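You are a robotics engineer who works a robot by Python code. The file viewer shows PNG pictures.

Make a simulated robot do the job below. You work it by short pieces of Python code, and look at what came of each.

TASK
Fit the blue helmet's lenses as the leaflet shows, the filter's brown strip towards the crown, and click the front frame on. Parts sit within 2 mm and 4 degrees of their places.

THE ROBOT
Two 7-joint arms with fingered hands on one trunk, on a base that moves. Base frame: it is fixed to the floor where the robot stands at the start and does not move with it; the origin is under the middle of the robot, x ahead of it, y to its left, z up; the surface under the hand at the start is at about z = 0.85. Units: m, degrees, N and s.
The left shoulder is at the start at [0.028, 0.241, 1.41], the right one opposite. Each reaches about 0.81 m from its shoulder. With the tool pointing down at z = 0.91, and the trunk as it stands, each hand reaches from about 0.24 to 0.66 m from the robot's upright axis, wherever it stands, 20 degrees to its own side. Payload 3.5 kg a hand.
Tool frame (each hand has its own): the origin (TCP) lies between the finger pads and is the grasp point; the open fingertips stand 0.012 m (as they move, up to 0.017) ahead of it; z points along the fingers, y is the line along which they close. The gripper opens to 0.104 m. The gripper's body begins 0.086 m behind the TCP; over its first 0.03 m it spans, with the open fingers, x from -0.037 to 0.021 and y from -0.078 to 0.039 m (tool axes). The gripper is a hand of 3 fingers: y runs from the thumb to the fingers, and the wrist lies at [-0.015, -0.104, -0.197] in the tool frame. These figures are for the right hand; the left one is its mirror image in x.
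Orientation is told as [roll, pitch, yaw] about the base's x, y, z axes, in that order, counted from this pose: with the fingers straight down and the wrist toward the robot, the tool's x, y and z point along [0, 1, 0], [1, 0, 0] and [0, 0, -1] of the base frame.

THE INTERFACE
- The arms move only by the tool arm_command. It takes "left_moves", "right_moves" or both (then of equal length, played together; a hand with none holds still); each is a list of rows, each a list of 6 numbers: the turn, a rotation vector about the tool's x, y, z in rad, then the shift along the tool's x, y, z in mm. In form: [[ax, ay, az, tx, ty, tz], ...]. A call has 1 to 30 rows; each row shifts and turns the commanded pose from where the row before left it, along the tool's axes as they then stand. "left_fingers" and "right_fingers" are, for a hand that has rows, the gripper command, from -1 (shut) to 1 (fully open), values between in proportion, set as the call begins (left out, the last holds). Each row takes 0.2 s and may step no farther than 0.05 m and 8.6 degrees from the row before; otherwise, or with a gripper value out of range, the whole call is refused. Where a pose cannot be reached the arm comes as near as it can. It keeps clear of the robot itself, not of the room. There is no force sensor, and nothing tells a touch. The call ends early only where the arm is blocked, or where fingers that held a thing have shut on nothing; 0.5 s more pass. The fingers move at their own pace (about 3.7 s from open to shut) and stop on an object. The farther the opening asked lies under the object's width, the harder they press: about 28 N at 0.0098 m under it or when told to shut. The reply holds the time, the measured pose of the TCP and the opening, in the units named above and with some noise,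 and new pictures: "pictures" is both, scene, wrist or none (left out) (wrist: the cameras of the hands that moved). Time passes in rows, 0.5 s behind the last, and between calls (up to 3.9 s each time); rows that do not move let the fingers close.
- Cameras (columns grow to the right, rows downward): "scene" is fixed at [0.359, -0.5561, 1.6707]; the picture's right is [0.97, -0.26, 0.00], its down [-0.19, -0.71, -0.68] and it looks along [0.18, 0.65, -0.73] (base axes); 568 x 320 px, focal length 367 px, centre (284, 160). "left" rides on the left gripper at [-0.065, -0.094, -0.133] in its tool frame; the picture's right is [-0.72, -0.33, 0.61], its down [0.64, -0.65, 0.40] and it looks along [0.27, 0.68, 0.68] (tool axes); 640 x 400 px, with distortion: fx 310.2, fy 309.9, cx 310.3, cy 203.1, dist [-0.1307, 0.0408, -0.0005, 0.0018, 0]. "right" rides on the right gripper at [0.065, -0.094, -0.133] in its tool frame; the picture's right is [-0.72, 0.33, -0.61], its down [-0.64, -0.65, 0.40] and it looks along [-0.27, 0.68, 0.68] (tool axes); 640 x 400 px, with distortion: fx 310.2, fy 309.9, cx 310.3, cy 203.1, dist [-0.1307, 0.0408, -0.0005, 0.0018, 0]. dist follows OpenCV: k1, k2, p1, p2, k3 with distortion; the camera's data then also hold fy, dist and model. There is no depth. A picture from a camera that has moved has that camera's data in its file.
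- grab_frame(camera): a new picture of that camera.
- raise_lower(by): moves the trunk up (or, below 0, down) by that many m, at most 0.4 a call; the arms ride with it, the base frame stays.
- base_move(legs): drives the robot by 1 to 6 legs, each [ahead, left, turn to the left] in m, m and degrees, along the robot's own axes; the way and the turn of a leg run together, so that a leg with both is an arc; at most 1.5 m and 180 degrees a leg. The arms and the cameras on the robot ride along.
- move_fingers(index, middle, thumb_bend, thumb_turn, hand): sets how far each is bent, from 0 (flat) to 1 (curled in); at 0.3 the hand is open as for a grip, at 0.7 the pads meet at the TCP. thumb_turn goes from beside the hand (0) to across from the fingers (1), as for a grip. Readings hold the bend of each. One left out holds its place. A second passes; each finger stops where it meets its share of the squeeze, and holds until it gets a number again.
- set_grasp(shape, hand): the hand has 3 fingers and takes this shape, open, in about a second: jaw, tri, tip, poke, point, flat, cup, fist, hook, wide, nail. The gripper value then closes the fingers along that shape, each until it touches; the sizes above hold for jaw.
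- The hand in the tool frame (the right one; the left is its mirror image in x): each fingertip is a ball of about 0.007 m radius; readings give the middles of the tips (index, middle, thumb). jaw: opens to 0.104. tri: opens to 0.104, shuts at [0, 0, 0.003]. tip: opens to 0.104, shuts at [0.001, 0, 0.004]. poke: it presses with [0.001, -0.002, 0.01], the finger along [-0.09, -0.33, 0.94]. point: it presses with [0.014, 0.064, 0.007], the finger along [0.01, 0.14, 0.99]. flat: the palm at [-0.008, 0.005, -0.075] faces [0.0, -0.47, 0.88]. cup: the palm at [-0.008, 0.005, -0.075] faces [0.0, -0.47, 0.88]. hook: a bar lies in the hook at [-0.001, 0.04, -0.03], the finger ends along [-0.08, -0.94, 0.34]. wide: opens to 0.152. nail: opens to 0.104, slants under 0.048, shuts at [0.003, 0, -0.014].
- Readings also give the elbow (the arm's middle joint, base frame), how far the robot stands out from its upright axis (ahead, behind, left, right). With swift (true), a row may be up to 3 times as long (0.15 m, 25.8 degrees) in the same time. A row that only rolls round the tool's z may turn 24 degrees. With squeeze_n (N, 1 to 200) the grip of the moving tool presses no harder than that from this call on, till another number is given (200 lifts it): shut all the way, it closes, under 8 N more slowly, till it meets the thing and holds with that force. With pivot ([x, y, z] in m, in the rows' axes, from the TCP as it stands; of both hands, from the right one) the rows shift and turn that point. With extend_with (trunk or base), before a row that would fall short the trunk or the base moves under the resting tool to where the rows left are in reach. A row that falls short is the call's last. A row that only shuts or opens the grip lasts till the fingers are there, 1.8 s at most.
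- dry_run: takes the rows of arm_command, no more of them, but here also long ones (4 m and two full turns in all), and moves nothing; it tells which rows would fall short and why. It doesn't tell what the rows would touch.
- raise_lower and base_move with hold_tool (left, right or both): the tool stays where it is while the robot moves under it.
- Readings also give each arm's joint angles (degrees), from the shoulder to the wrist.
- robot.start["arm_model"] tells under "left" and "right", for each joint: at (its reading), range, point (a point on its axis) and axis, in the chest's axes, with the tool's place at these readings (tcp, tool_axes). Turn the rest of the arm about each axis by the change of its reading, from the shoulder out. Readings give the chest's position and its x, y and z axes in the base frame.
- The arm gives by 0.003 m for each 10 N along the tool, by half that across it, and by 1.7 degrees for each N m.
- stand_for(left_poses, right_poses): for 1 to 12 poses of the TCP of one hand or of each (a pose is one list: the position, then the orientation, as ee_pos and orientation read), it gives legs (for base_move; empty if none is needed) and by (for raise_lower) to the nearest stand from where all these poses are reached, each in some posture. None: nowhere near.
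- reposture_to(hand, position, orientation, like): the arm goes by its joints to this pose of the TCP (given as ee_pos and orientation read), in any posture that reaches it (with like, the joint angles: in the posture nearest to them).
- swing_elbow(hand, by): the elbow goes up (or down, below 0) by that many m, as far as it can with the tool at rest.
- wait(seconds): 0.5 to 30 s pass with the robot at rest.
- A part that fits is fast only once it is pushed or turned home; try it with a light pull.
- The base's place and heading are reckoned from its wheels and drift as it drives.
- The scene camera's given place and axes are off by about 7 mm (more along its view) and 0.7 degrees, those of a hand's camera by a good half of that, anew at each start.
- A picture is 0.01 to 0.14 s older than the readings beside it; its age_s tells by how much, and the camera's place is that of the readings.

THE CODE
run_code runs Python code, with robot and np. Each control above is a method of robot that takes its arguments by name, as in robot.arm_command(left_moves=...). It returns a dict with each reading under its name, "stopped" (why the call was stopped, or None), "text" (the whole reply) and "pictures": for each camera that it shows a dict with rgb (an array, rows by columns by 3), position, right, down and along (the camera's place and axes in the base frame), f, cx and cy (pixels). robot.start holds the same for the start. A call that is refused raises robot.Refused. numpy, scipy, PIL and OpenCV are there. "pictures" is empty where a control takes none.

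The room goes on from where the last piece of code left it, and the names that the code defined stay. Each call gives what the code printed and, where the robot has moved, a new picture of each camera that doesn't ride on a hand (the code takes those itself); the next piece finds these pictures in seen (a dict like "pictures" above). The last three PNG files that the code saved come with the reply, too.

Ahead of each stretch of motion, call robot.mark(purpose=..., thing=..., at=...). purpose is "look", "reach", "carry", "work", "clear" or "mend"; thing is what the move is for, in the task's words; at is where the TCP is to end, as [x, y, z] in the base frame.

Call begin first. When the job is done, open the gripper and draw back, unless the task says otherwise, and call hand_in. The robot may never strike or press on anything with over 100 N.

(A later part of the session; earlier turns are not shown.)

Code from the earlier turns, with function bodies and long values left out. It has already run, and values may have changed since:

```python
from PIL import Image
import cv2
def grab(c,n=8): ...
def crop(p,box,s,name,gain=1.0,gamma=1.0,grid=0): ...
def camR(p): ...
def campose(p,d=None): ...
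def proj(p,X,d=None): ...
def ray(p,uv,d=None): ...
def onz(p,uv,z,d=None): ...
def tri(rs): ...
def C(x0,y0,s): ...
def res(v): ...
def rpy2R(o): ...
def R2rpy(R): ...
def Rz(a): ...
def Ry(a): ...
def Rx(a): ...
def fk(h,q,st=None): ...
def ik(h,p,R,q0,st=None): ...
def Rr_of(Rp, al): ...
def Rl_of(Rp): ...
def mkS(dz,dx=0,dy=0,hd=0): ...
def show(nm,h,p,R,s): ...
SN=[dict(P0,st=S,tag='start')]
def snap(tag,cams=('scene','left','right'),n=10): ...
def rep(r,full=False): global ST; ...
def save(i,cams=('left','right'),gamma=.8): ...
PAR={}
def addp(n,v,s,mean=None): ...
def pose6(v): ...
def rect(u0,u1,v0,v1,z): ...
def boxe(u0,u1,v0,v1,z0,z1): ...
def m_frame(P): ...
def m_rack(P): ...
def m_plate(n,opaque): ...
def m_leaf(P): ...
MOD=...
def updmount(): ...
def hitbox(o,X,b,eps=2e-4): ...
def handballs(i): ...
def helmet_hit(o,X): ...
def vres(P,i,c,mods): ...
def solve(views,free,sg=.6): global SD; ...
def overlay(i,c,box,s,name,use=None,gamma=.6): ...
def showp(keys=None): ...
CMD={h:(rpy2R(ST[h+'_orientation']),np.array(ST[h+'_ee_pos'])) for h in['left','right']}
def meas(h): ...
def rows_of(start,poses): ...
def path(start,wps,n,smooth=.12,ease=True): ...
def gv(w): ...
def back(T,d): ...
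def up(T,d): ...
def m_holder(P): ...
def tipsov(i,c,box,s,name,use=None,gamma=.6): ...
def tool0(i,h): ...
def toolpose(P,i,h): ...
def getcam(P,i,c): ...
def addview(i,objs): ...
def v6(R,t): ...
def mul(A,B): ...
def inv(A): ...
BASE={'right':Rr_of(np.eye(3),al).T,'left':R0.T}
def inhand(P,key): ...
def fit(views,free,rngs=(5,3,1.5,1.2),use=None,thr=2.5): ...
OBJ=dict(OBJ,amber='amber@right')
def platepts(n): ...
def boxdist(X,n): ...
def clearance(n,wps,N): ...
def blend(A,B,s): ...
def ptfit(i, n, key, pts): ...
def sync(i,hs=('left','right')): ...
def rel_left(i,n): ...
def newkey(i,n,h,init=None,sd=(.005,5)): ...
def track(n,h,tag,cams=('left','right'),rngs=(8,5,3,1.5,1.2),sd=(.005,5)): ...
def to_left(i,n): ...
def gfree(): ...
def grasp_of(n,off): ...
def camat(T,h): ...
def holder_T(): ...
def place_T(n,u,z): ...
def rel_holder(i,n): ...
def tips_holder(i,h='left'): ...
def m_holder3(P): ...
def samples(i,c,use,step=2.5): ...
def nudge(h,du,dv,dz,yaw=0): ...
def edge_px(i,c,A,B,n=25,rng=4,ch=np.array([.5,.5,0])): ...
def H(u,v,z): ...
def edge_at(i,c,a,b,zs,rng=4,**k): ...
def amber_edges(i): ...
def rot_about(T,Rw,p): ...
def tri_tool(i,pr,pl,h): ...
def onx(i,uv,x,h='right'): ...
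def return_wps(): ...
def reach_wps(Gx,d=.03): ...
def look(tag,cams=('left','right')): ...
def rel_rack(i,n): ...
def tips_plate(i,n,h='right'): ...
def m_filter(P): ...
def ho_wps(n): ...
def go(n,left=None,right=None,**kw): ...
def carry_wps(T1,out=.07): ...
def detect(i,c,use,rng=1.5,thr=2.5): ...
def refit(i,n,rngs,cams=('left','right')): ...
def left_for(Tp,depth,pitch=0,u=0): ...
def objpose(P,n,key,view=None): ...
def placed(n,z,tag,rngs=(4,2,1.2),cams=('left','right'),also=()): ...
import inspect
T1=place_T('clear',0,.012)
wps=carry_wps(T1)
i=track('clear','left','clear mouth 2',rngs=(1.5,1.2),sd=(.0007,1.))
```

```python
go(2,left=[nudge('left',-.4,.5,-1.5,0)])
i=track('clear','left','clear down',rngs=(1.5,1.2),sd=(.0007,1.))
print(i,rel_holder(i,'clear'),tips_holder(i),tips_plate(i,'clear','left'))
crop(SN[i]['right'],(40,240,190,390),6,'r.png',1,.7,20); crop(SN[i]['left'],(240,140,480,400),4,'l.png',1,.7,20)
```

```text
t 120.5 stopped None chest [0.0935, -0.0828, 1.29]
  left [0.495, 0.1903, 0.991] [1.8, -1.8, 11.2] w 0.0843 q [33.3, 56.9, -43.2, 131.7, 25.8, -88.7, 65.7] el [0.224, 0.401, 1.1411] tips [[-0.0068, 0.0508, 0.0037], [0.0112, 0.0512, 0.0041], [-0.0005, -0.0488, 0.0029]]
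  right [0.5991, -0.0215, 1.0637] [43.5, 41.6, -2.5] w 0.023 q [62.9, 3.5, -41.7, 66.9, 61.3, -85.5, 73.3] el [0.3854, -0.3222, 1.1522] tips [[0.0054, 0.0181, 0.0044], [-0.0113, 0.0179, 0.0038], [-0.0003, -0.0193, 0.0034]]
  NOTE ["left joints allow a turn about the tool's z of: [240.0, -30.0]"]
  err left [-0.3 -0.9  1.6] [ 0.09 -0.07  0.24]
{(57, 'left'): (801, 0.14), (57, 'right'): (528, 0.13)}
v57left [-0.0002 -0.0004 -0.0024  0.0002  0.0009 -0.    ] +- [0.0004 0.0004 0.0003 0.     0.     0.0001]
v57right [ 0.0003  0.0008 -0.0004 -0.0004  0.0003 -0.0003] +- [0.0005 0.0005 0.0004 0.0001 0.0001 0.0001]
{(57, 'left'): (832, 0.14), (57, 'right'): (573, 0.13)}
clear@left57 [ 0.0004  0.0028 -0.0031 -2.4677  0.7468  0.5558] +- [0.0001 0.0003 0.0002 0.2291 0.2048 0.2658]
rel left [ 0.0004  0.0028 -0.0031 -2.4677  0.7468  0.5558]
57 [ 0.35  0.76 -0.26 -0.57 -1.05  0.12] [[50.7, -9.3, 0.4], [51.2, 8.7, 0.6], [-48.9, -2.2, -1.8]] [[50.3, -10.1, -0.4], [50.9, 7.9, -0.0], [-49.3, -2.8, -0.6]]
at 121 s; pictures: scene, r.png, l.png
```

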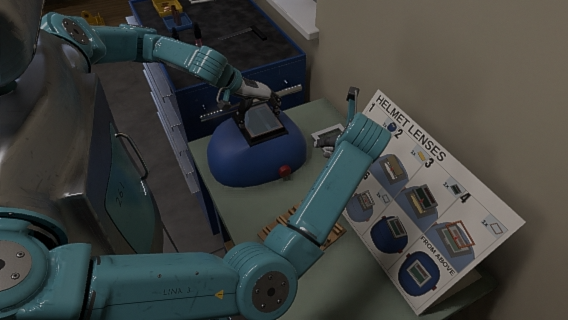

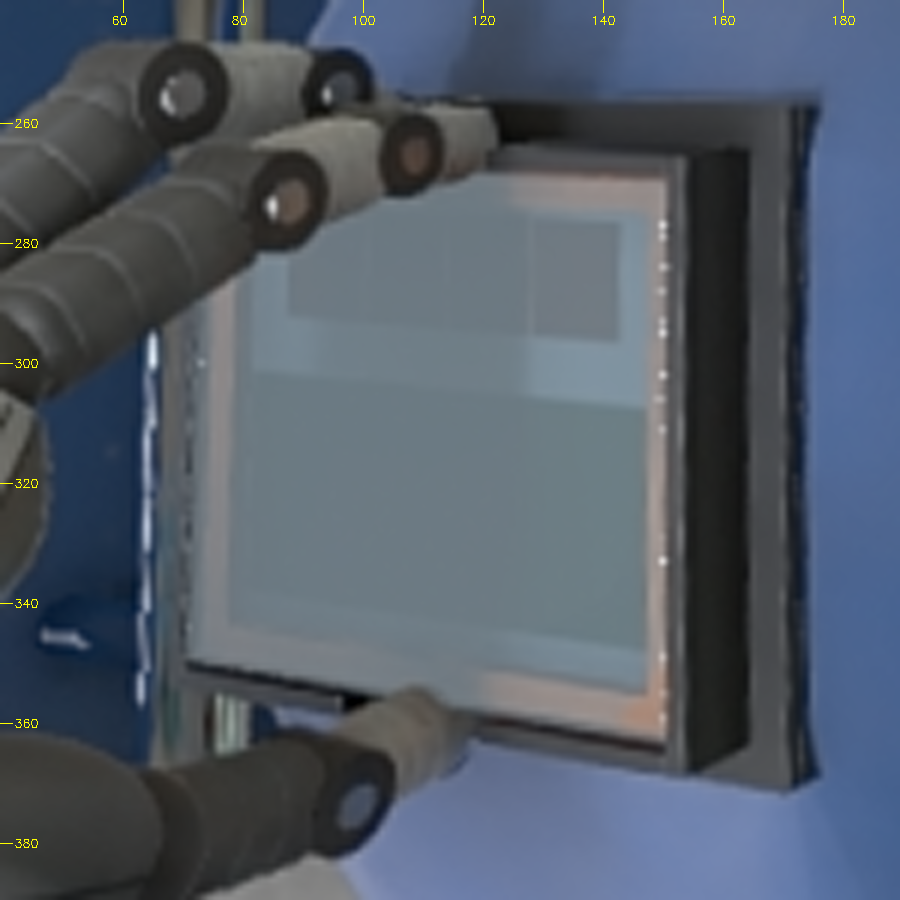

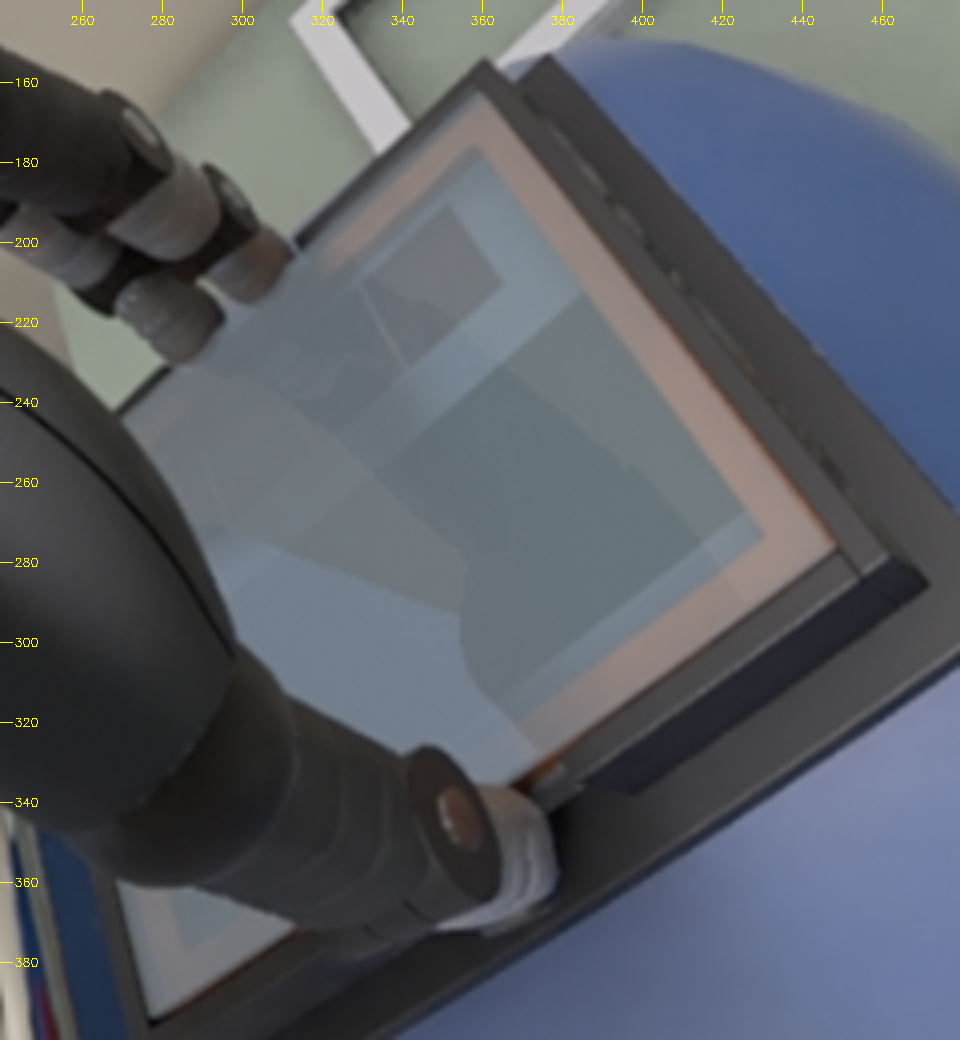

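```python
def tile(ids,c,boxes,s,name,gain=1.5,gamma=.7):
    rows=[np.hstack([crop(SN[j][c],b,s,'t.png',gain,gamma,10) for j in ids]) for b in boxes]
    Image.fromarray(np.vstack(rows)).save(name)
tile([55,56,57],'right',[(130,258,166,288),(130,345,166,375),(58,335,94,365)],12,'r.png')
tile([55,56,57],'left',[(340,148,376,178),(428,262,464,292),(260,370,296,400)],12,'l.png')
Image.open('r.png').save('r.png')
```

```text
at 121 s; pictures: t.png, l.png, r.png
```

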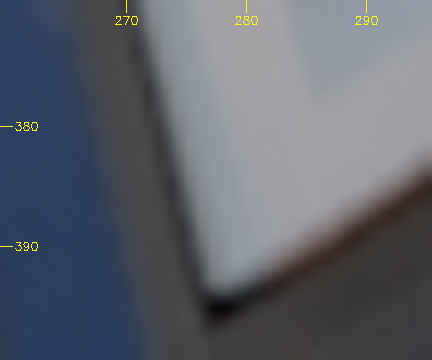

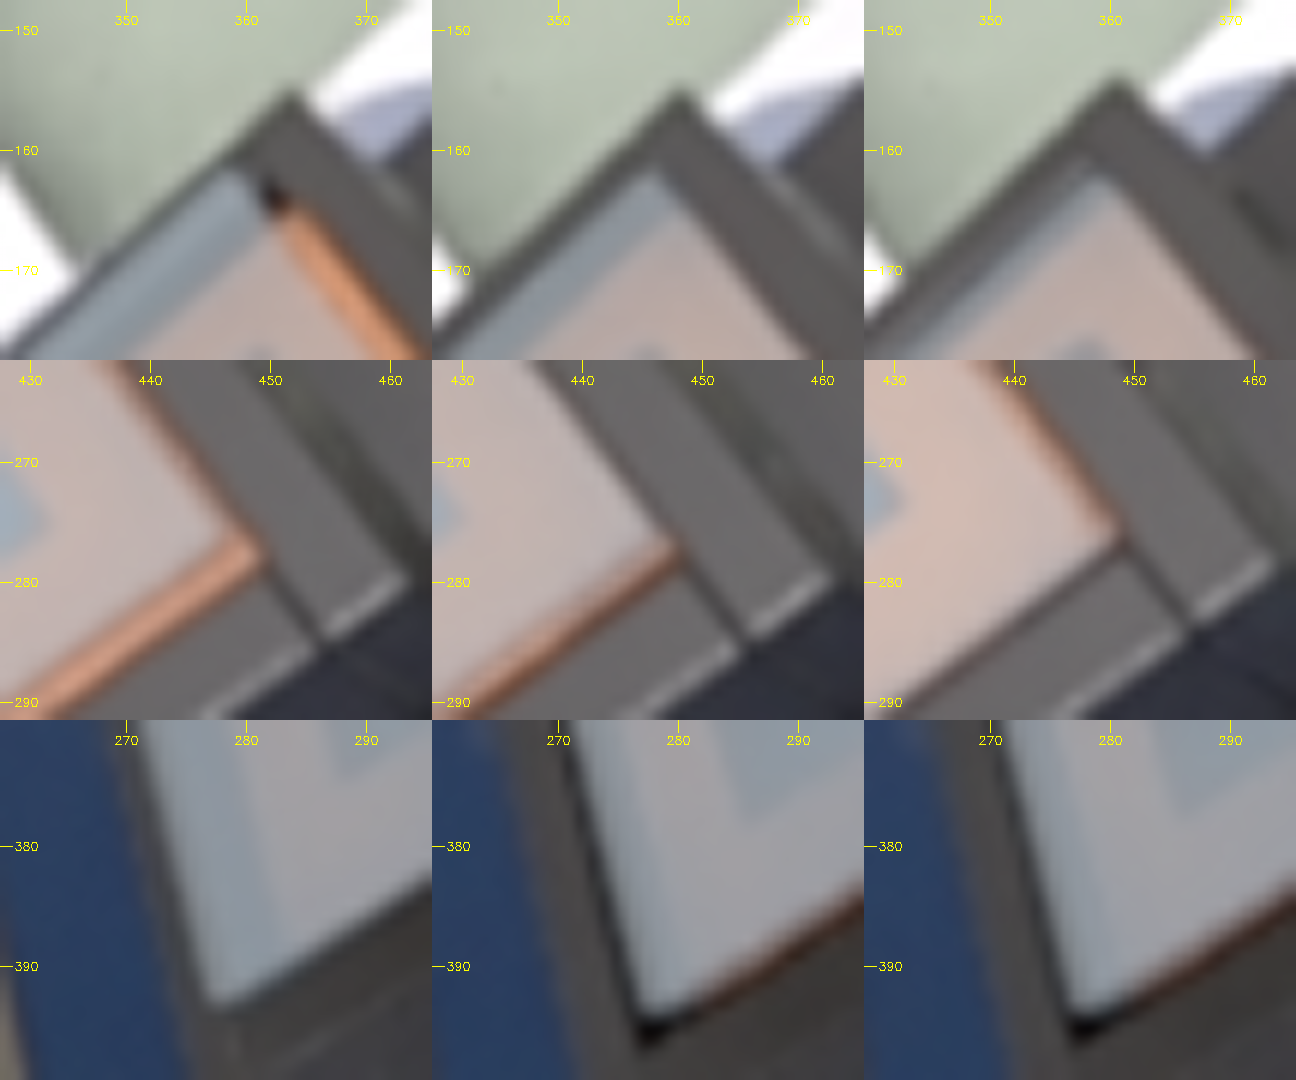

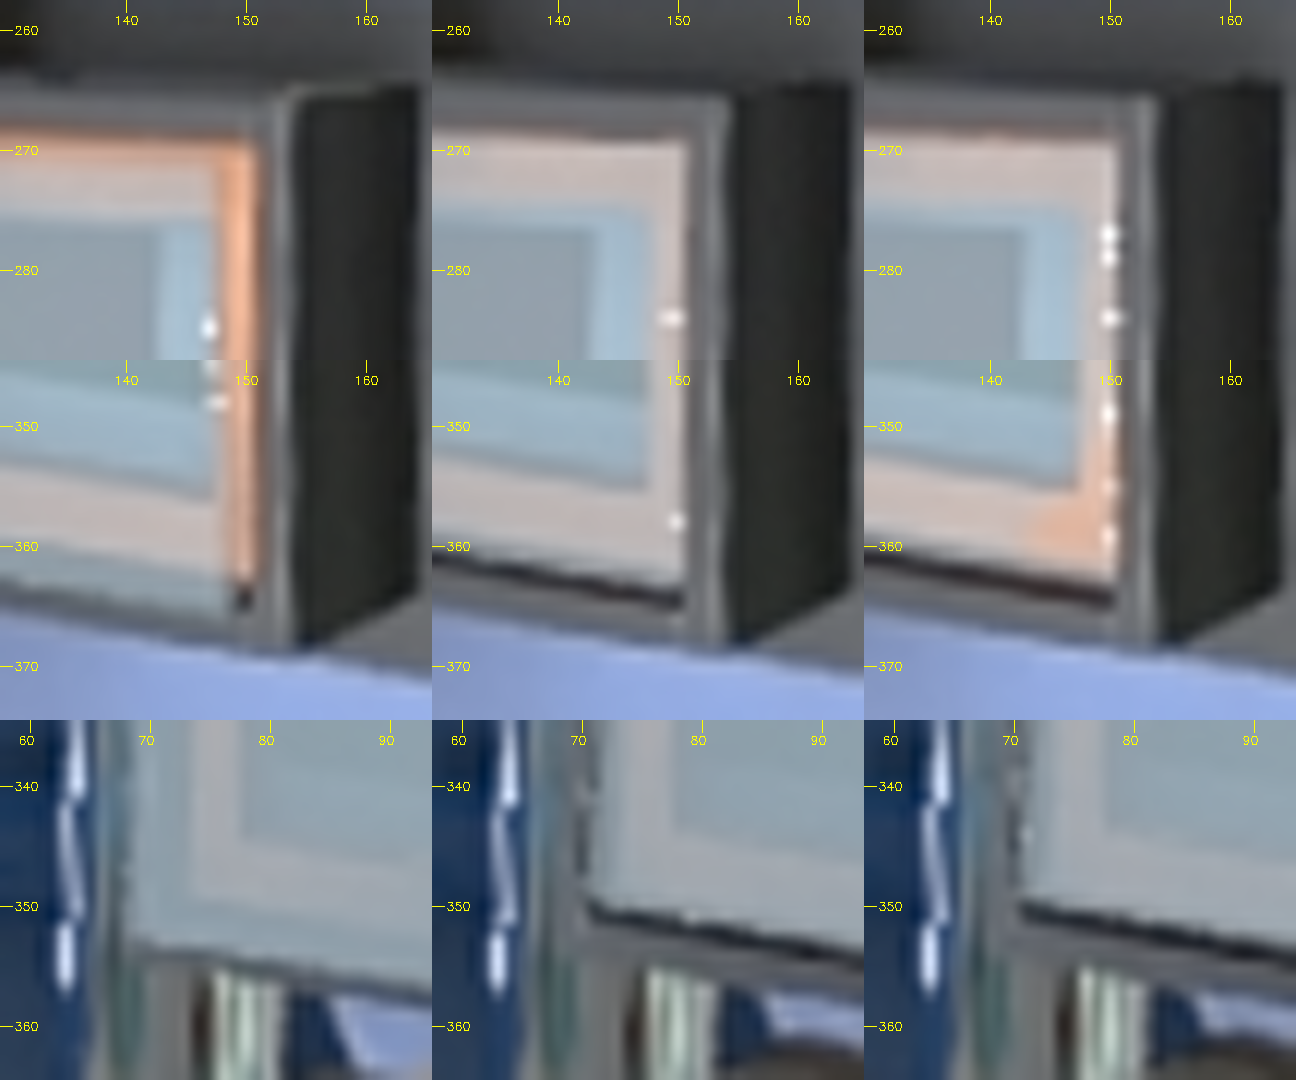

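```python
robot.mark(purpose='clear',thing='clear cover lens',at=[float(x) for x in CMD['left'][1]])
go(1,lf=1)
i=placed('clear',-.0013,'clear placed',rngs=(1.5,1.2))
crop(SN[i]['left'],(240,140,480,400),4,'t.png',1,.7,20)
def tile(ids,c,boxes,s,name,gain=1.5,gamma=.7):
    rows=[np.hstack([crop(SN[j][c],b,s,name,gain,gamma,10) for j in ids]) for b in boxes]
    Image.fromarray(np.vstack(rows)).save(name)
tile([56,57,i],'right',[(130,258,166,288),(130,345,166,375),(58,335,94,365)],12,'r.png')
tile([56,57,i],'left',[(340,148,376,178),(428,262,464,292),(260,370,296,400)],12,'l.png')
```

```text
t 121.9 stopped None chest [0.0937, -0.0826, 1.2899]
  left [0.4953, 0.1917, 0.9909] [1.8, -1.8, 11.1] w 0.1023 q [33.2, 56.9, -43.3, 131.7, 25.7, -88.5, 65.7] el [0.2213, 0.3977, 1.1384] tips [[-0.0058, 0.0593, 0.0028], [0.0109, 0.0591, 0.0041], [-0.0002, -0.0597, 0.0021]]
  right [0.5993, -0.0213, 1.0637] [43.5, 41.6, -2.5] w 0.023 q [62.9, 3.5, -41.7, 66.9, 61.3, -85.5, 73.3] el [0.3854, -0.3222, 1.1522] tips [[0.0054, 0.0181, 0.0044], [-0.0113, 0.0179, 0.0038], [-0.0003, -0.0193, 0.0034]]
  NOTE ["left joints allow a turn about the tool's z of: [240.0, -30.0]"]
  err left [0.  0.5 1.5] [ 0.09 -0.07  0.14]
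{(58, 'left'): (768, 0.16), (58, 'right'): (526, 0.16)}
v58left [ 0.0007 -0.0006 -0.0012 -0.0006 -0.0004 -0.0004] +- [0.0006 0.0006 0.0004 0.0001 0.0001 0.0002]
v58right [ 0.0004  0.0012  0.0001 -0.0002  0.0002 -0.0002] +- [0.0005 0.0006 0.0005 0.0002 0.0001 0.0002]
holder58 [ 0.4952  0.1928  0.9886 -0.2838 -0.0343 11.4971] +- [0.0001 0.0001 0.0002 0.0792 0.0793 0.0464]
{(58, 'left'): (795, 0.16), (58, 'right'): (532, 0.16)}
clear#58 [ 0.0007 -0.     -0.0014 -1.6516 -1.0904 -0.4571] +- [0.0003 0.003  0.0005 0.9746 0.4023 0.8012]
rel holder [ 0.7  -0.   -1.39 -1.65 -1.09 -0.46]
at 122 s; pictures: scene, t.png, r.png, l.png
```

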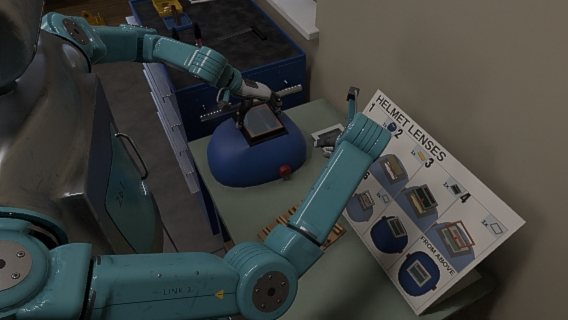

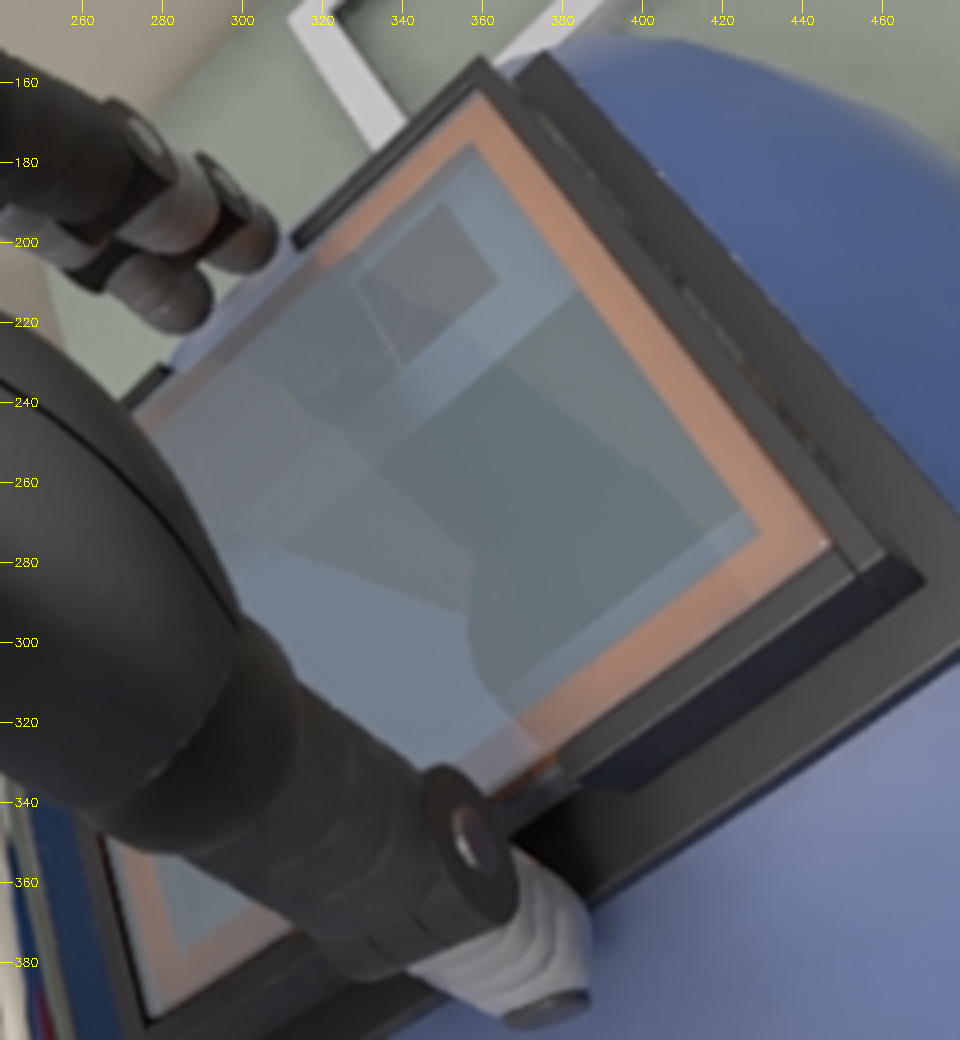

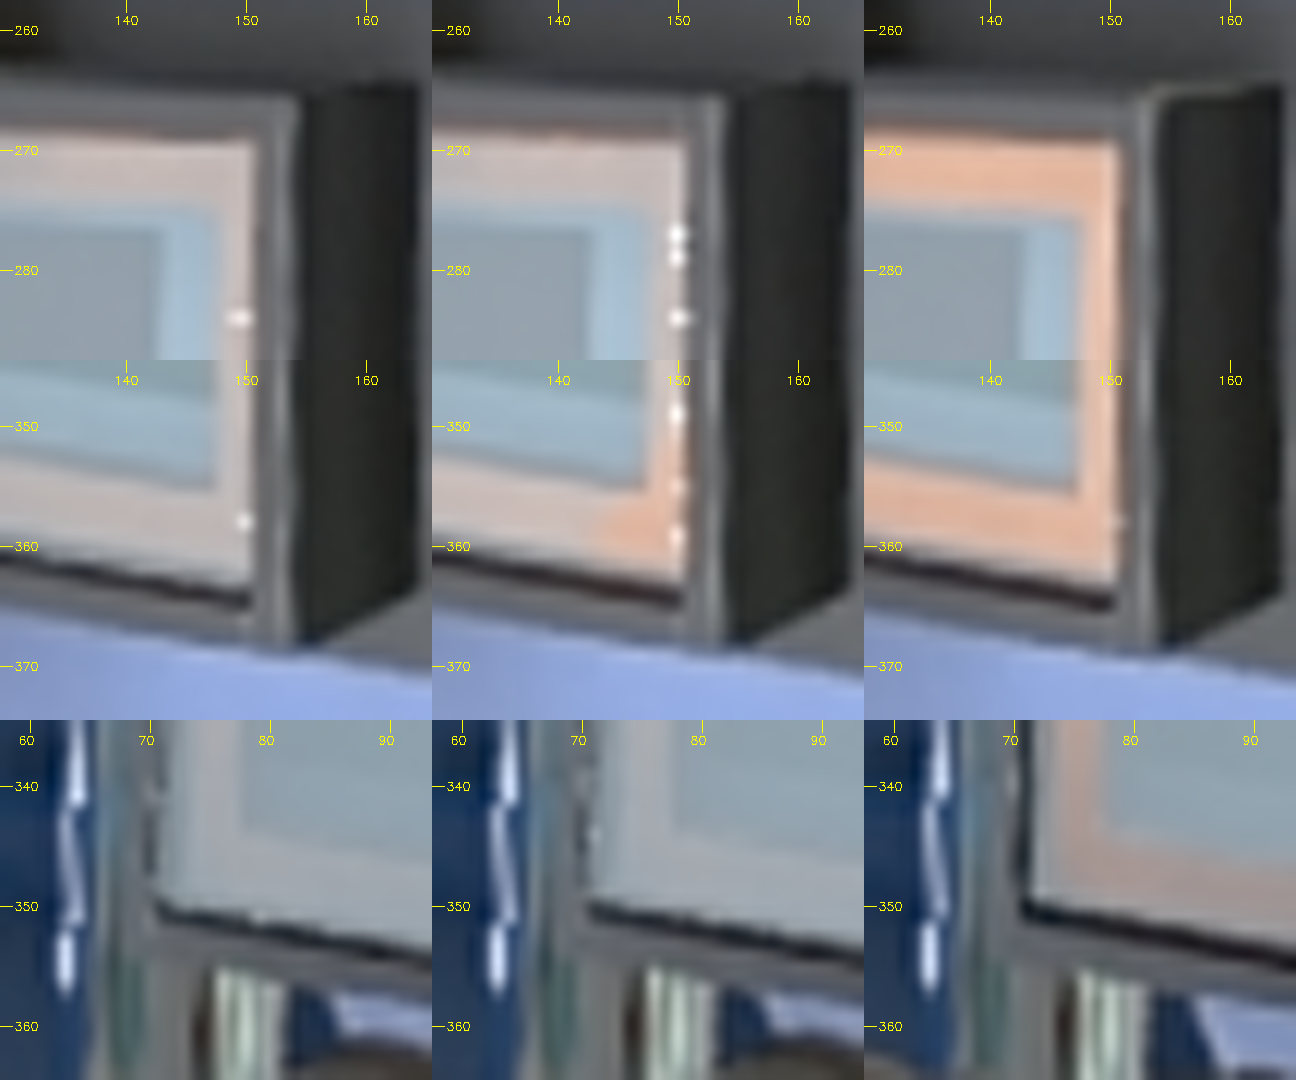

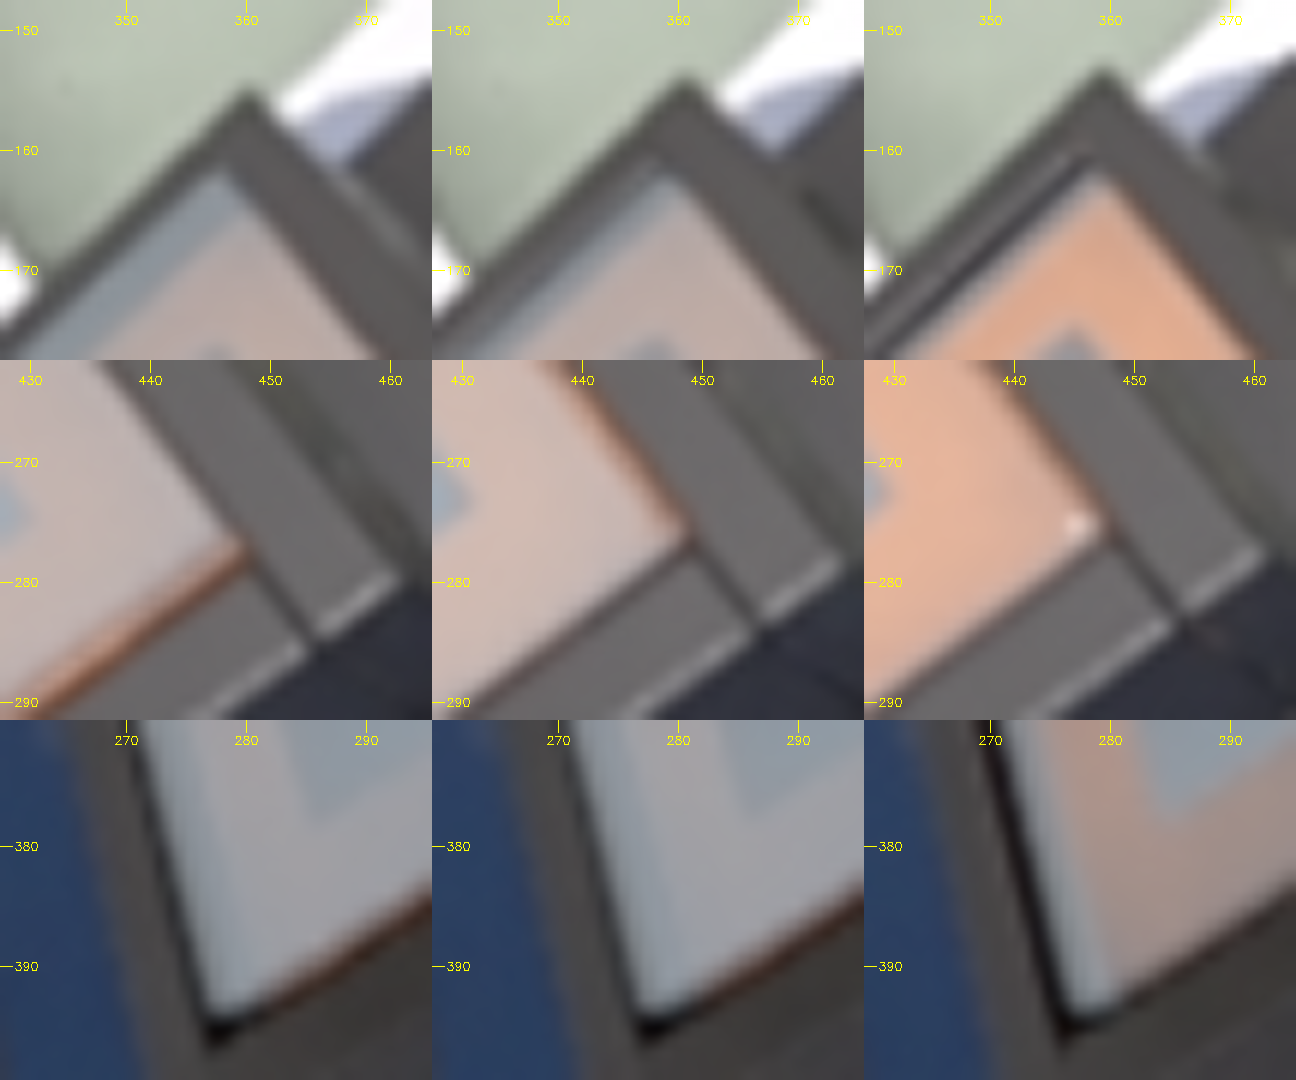

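```python
PAR[OBJ['clear']][3:]=0
print(PAR['frame'],PAR['frame_d'] if 'frame_d' in PAR else None); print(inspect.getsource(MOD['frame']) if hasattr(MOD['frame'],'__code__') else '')
print(BASE)
Tf=pose6(PAR['frame'])
TG=mul(Tf,inv((BASE['left'],np.array([0.0,0,0.0]))))
print(TG)
sync(i,['left'])
print(go(20,left=[up(CMD['left'],.035),(TG[0],np.array([.64,.18,1.02])),up(TG,.06),TG],dry=True))
# top-down rectified view from right camera on plane z=.865
def rect(i,c,z,x0,x1,y0,y1,res=.0004):
    cam=getcam(PAR,i,c); xs=np.arange(x1,x0,-res); ys=np.arange(y1,y0,-res)
    X,Y=np.meshgrid(xs,ys,indexing='ij'); P=np.c_[X.ravel(),Y.ravel(),np.full(X.size,z)]
    uv=proj(cam,P).reshape(*X.shape,2).astype(np.float32)
    a=cv2.remap(SN[i][c]['rgb'].astype(np.float32),uv[...,0],uv[...,1],cv2.INTER_CUBIC); a=np.clip(255*(np.clip(a,0,255)/255)**.7,0,255).astype(np.uint8).copy()
    for x in np.arange(np.ceil(x0*50)/50,x1,.02): cv2.putText(a,f'{x:.2f}',(2,int((x1-x)/res)+4),0,.4,(255,255,0),1)
    for y in np.arange(np.ceil(y0*25)/25,y1,.04): cv2.putText(a,f'{y:.2f}',(int((y1-y)/res)-12,12),0,.4,(255,255,0),1)
    return a,(lambda p:(int((y1-p[1])/res),int((x1-p[0])/res)))
a,f=rect(i,'right',.865,.5,.86,0,.36)
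for y in(-.092,-.079,.079,.094): cv2.circle(a,f(TG[1]+TG[0]@[0,y,0]),4,(255,0,0),-1)
Image.fromarray(a).save('t.png'); save(i)
```

```text
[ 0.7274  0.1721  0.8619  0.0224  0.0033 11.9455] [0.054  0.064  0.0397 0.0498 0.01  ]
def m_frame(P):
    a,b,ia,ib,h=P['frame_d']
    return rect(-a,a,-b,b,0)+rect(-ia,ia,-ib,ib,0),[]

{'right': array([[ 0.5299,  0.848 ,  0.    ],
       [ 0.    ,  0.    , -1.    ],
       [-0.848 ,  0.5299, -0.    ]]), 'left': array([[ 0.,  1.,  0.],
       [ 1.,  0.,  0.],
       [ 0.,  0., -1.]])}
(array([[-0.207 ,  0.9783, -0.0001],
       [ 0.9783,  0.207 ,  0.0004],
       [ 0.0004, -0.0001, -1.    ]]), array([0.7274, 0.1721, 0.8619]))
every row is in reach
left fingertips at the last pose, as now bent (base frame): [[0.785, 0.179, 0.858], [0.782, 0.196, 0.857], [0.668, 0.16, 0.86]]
at 122 s; pictures: scene, t.png, left.png, right.png
```

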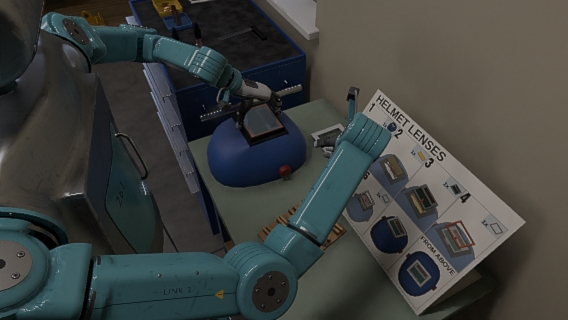

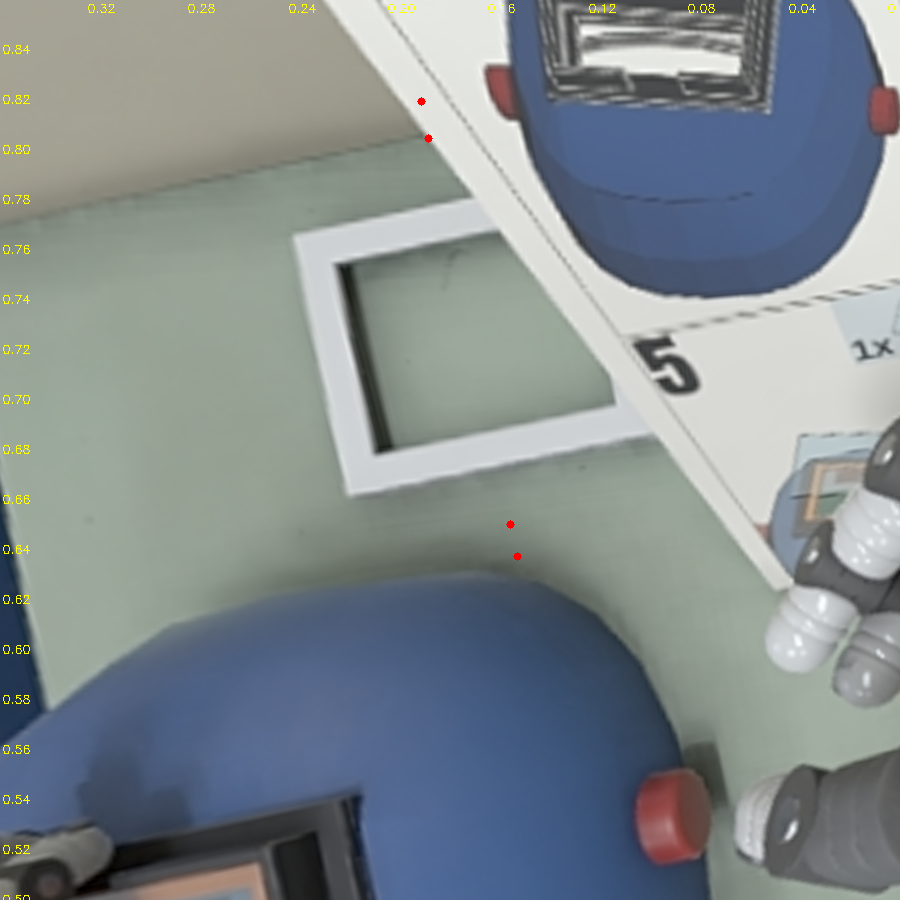

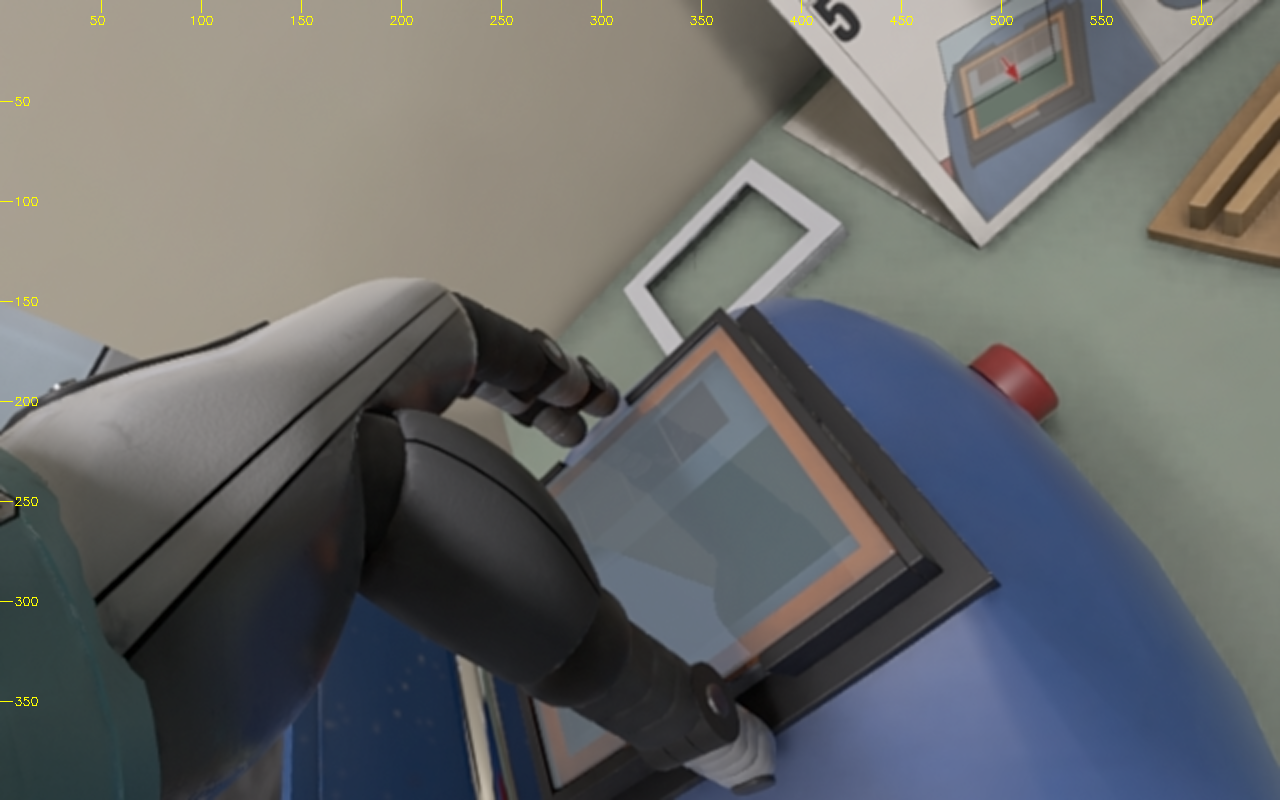

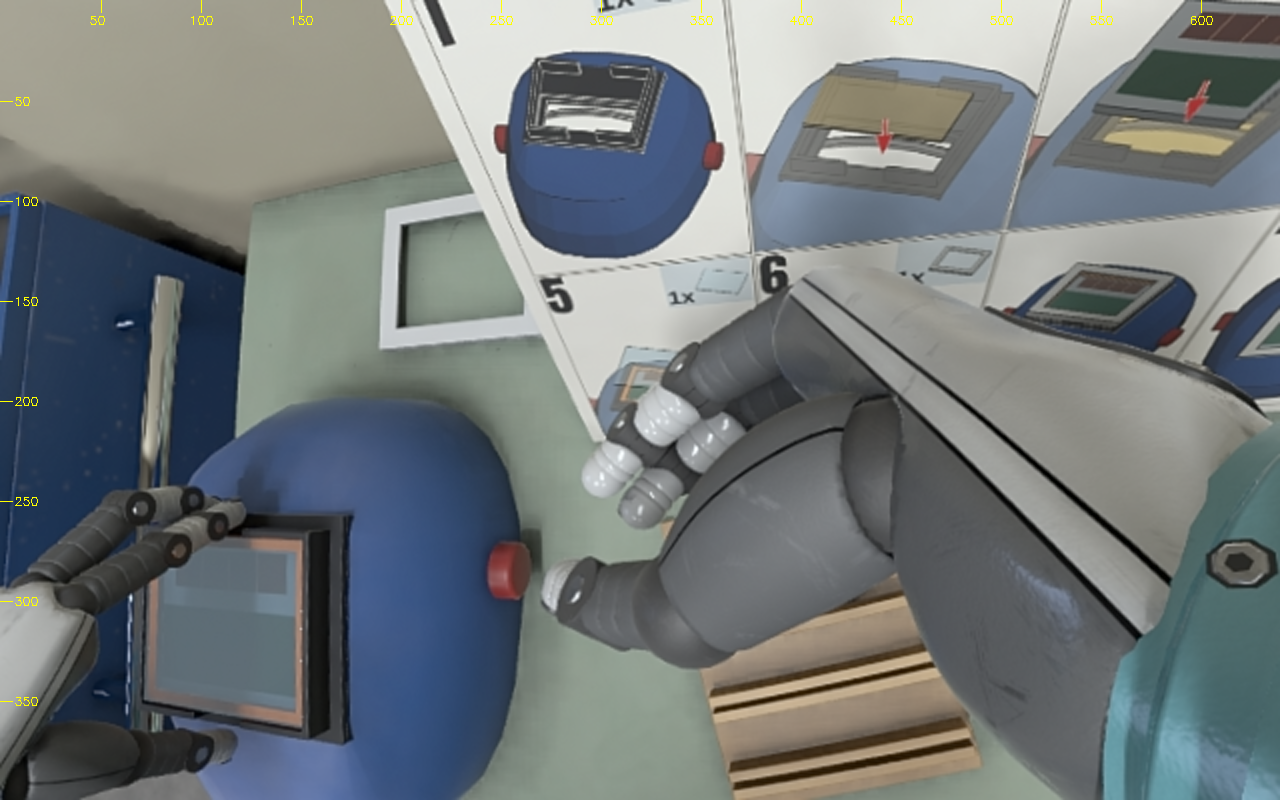

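```python
crop(SN[i]['scene'],(200,0,568,320),4,'t.png',1.3,.6,20)
crop(SN[i]['right'],(0,60,280,220),5,'r.png',1,.6,20)
print(getcam(PAR,i,'right')['position'])
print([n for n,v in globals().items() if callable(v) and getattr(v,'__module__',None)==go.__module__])
```

```text
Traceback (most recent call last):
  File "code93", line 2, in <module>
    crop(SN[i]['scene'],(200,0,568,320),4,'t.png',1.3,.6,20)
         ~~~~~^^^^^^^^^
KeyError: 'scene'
at 122 s; pictures: none, as the robot has not moved
```

```python
sc=grab('scene',10)
crop(sc,(200,0,568,320),4,'t.png',1.3,.6,20)
crop(SN[i]['right'],(0,60,280,220),5,'r.png',1,.6,20)
print(getcam(PAR,i,'right')['position'])
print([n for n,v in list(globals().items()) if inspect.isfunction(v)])
```

```text
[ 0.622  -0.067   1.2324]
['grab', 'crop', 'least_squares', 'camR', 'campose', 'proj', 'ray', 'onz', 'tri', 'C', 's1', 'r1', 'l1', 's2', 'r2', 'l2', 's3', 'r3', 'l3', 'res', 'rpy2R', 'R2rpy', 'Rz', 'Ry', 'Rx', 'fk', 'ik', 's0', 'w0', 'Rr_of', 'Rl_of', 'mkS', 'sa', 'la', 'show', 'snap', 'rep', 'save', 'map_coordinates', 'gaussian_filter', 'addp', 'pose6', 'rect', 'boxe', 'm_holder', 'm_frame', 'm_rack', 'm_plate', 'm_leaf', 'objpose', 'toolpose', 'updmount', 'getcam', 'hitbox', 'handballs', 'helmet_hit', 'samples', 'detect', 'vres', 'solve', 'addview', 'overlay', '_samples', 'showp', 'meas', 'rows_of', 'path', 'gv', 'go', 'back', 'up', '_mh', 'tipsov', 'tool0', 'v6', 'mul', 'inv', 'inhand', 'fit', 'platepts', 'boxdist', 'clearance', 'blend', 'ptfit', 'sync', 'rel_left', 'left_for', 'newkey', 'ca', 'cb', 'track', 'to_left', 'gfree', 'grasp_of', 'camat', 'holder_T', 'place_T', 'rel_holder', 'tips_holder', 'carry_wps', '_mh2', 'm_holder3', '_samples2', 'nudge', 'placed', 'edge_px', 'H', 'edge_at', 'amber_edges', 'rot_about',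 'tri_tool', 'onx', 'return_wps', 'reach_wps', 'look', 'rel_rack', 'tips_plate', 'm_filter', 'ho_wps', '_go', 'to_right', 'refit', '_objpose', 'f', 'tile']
at 122 s; pictures: t.png, r.png
```

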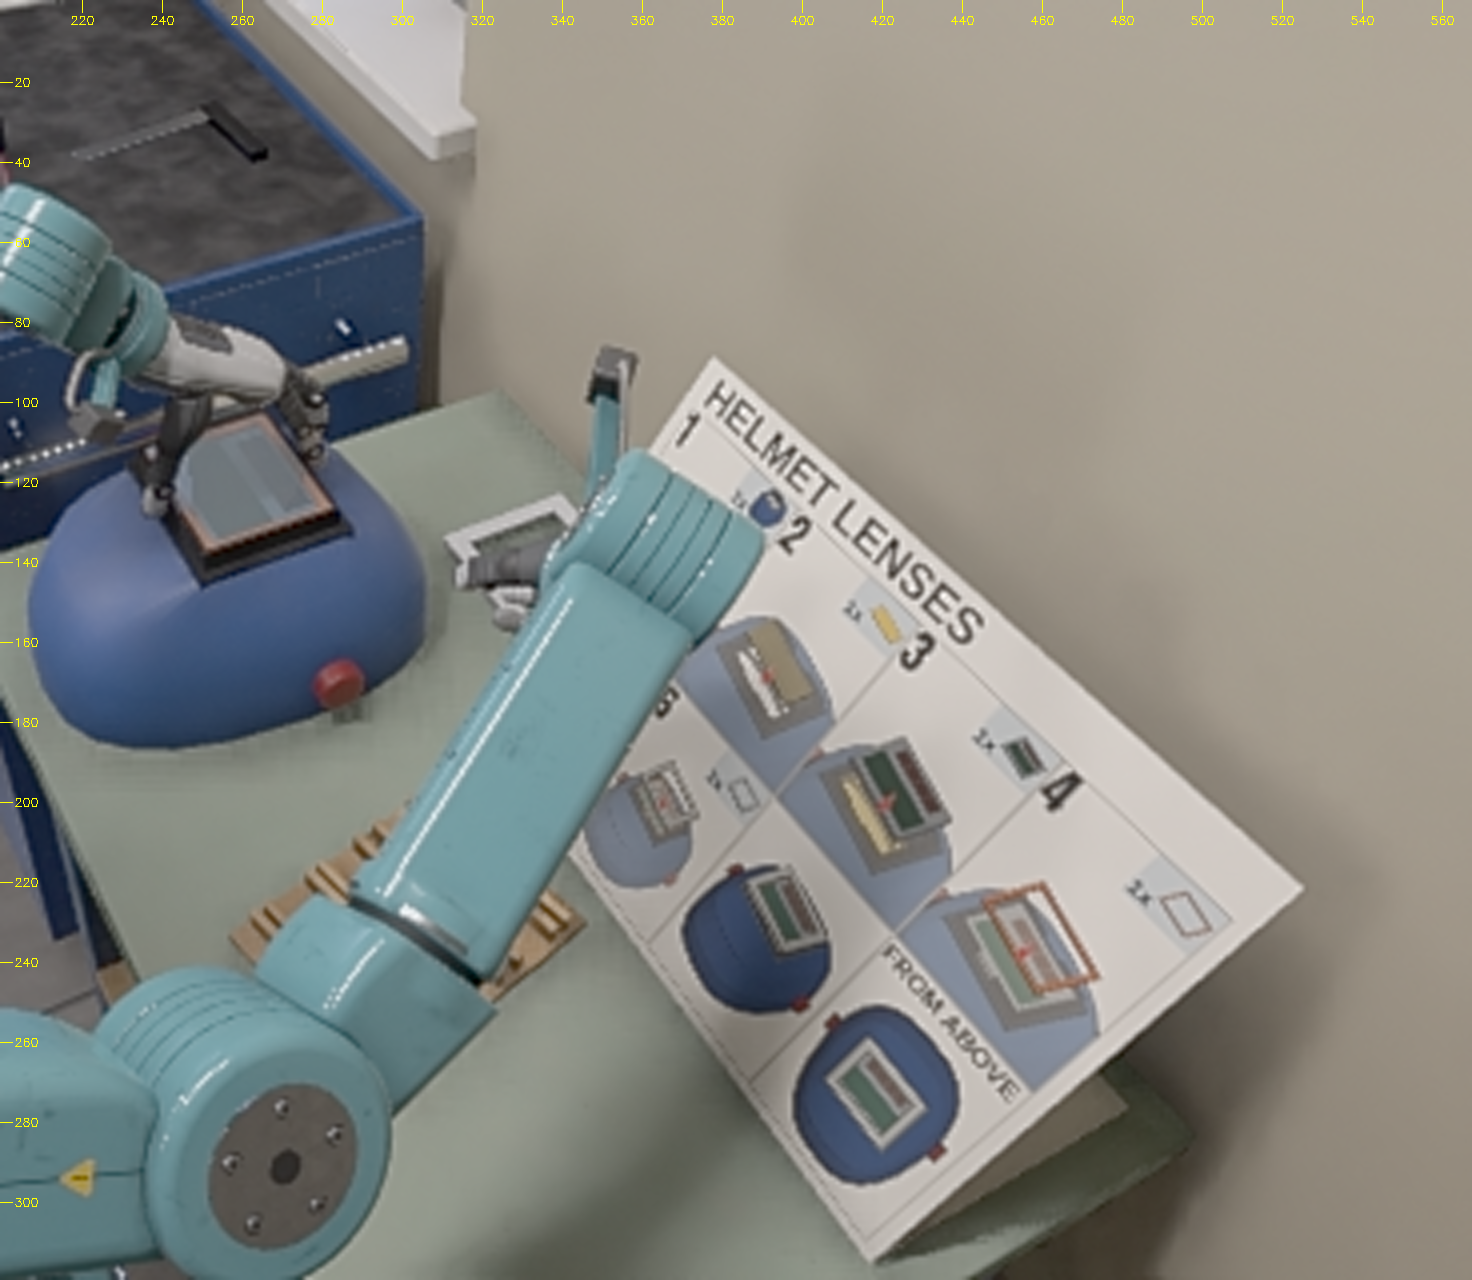

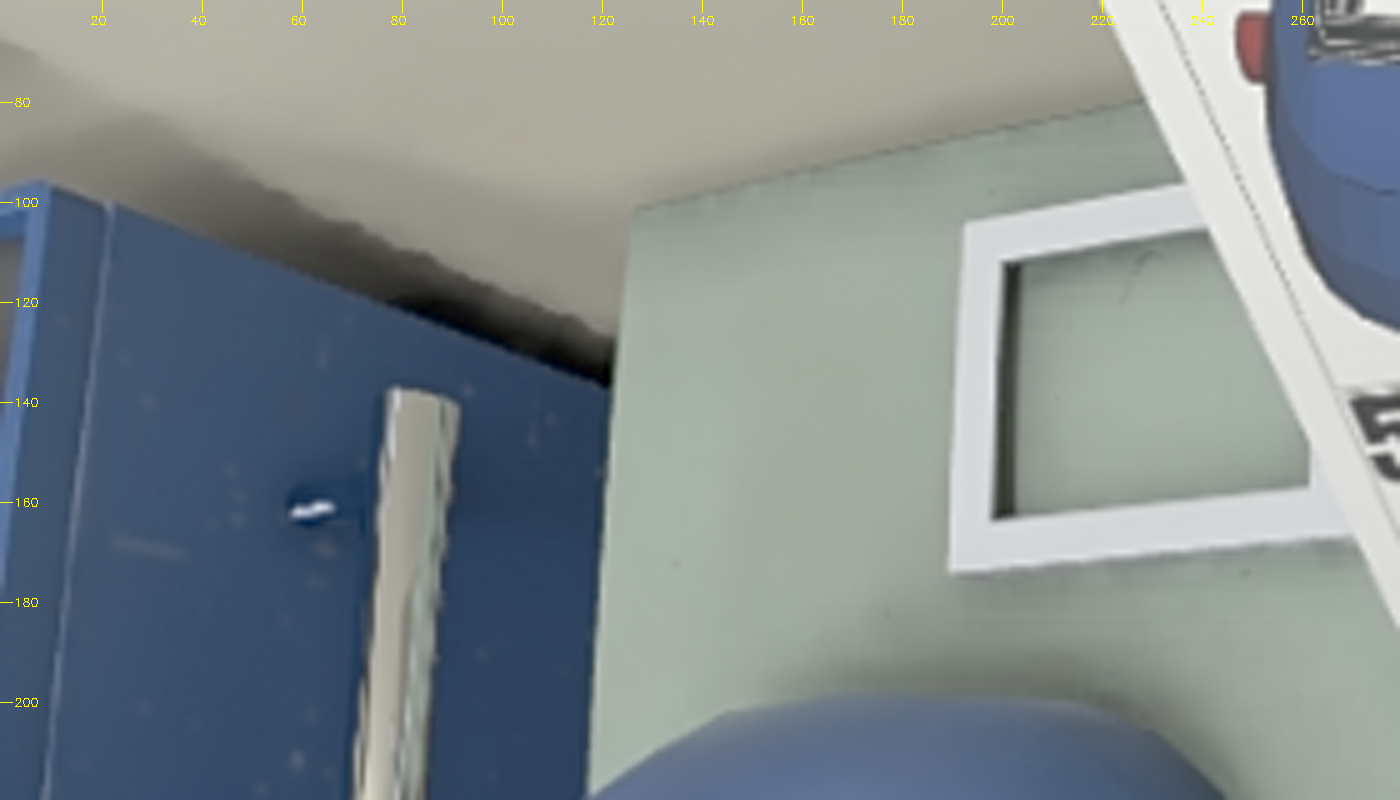

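```python
def rect(u0,u1,v0,v1,z): 
    c=[(u0,v0,z),(u1,v0,z),(u1,v1,z),(u0,v1,z)]; return [(c[i],c[(i+1)%4]) for i in range(4)]
cam=getcam(PAR,i,'right'); Tf=pose6(PAR['frame'])
for uv in[(127,101.5),(180,89.5),(226,80)]: print('table edge in frame axes',(onz(cam,uv,.852)-Tf[1])@Tf[0])
TG=left_for(Tf,0.0,1.0,0); TA=up(TG,.028); print(TG)
sync(i,['left'])
wps=[up(CMD['left'],.035),(TG[0],np.array([.66,.178,1.03])),(TG[0],np.array([.724,.170,.965])),TA]
print(go(16,left=wps,dry=True))
robot.mark(purpose='reach',thing='front frame',at=[float(x) for x in TG[1]])
rep(robot.set_grasp(shape='wide',hand='left'))
go(16,left=wps,lf=-1+2*.122/.152)
i=snap('above frame'); addview(i,OBJ); save(i)
```

```text
table edge in frame axes [ 0.0888  0.2073 -0.01  ]
table edge in frame axes [ 0.0892  0.0964 -0.01  ]
table edge in frame axes [ 0.0892  0.0133 -0.0099]
(array([[-0.207 ,  0.9782,  0.0169],
       [ 0.9783,  0.2069,  0.004 ],
       [ 0.0004,  0.0174, -0.9998]]), array([0.728 , 0.1694, 0.8619]))
every row is in reach
left fingertips at the last pose, as now bent (base frame): [[0.786, 0.177, 0.887], [0.782, 0.193, 0.886], [0.668, 0.158, 0.887]]
t 122.8 stopped None chest [0.0937, -0.0826, 1.2899]
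  left [0.4953, 0.1916, 0.991] [1.8, -1.8, 11.1] w 0.1497 q [33.2, 56.9, -43.3, 131.7, 25.7, -88.5, 65.7] el [0.2213, 0.3977, 1.1384] tips [[-0.0059, 0.082, -0.0144], [0.011, 0.081, -0.0107], [-0.0012, -0.0837, -0.0136]]
  right [0.5993, -0.0213, 1.0636] [43.5, 41.6, -2.5] w 0.023 q [62.9, 3.5, -41.7, 66.9, 61.3, -85.5, 73.3] el [0.3854, -0.3222, 1.1522] tips [[0.0054, 0.0181, 0.0044], [-0.0113, 0.0179, 0.0038], [-0.0003, -0.0193, 0.0034]]
t 126.4 stopped None chest [0.0937, -0.0826, 1.2902]
  left [0.7251, 0.1718, 0.8883] [0.1, -0.9, 12.1] w 0.1236 q [55.3, 20.5, -48.7, 53.8, 23.0, -55.9, 41.5] el [0.3507, 0.2417, 1.1257] tips [[-0.0052, 0.0671, -0.002], [0.0111, 0.0683, -0.0008], [-0.0002, -0.0676, -0.0038]]
  right [0.5993, -0.0213, 1.0636] [43.5, 41.6, -2.5] w 0.023 q [62.9, 3.5, -41.7, 66.9, 61.3, -85.5, 73.3] el [0.388, -0.3222, 1.1529] tips [[0.0054, 0.0181, 0.0044], [-0.0113, 0.0179, 0.0038], [-0.0003, -0.0193, 0.0034]]
  NOTE ["left joints allow a turn about the tool's z of: [40.0, -40.0]"]
  err left [-2.9  2.4 -1.6] [0.06 0.11 0.16]
at 126 s; pictures: scene, left.png, right.png
```

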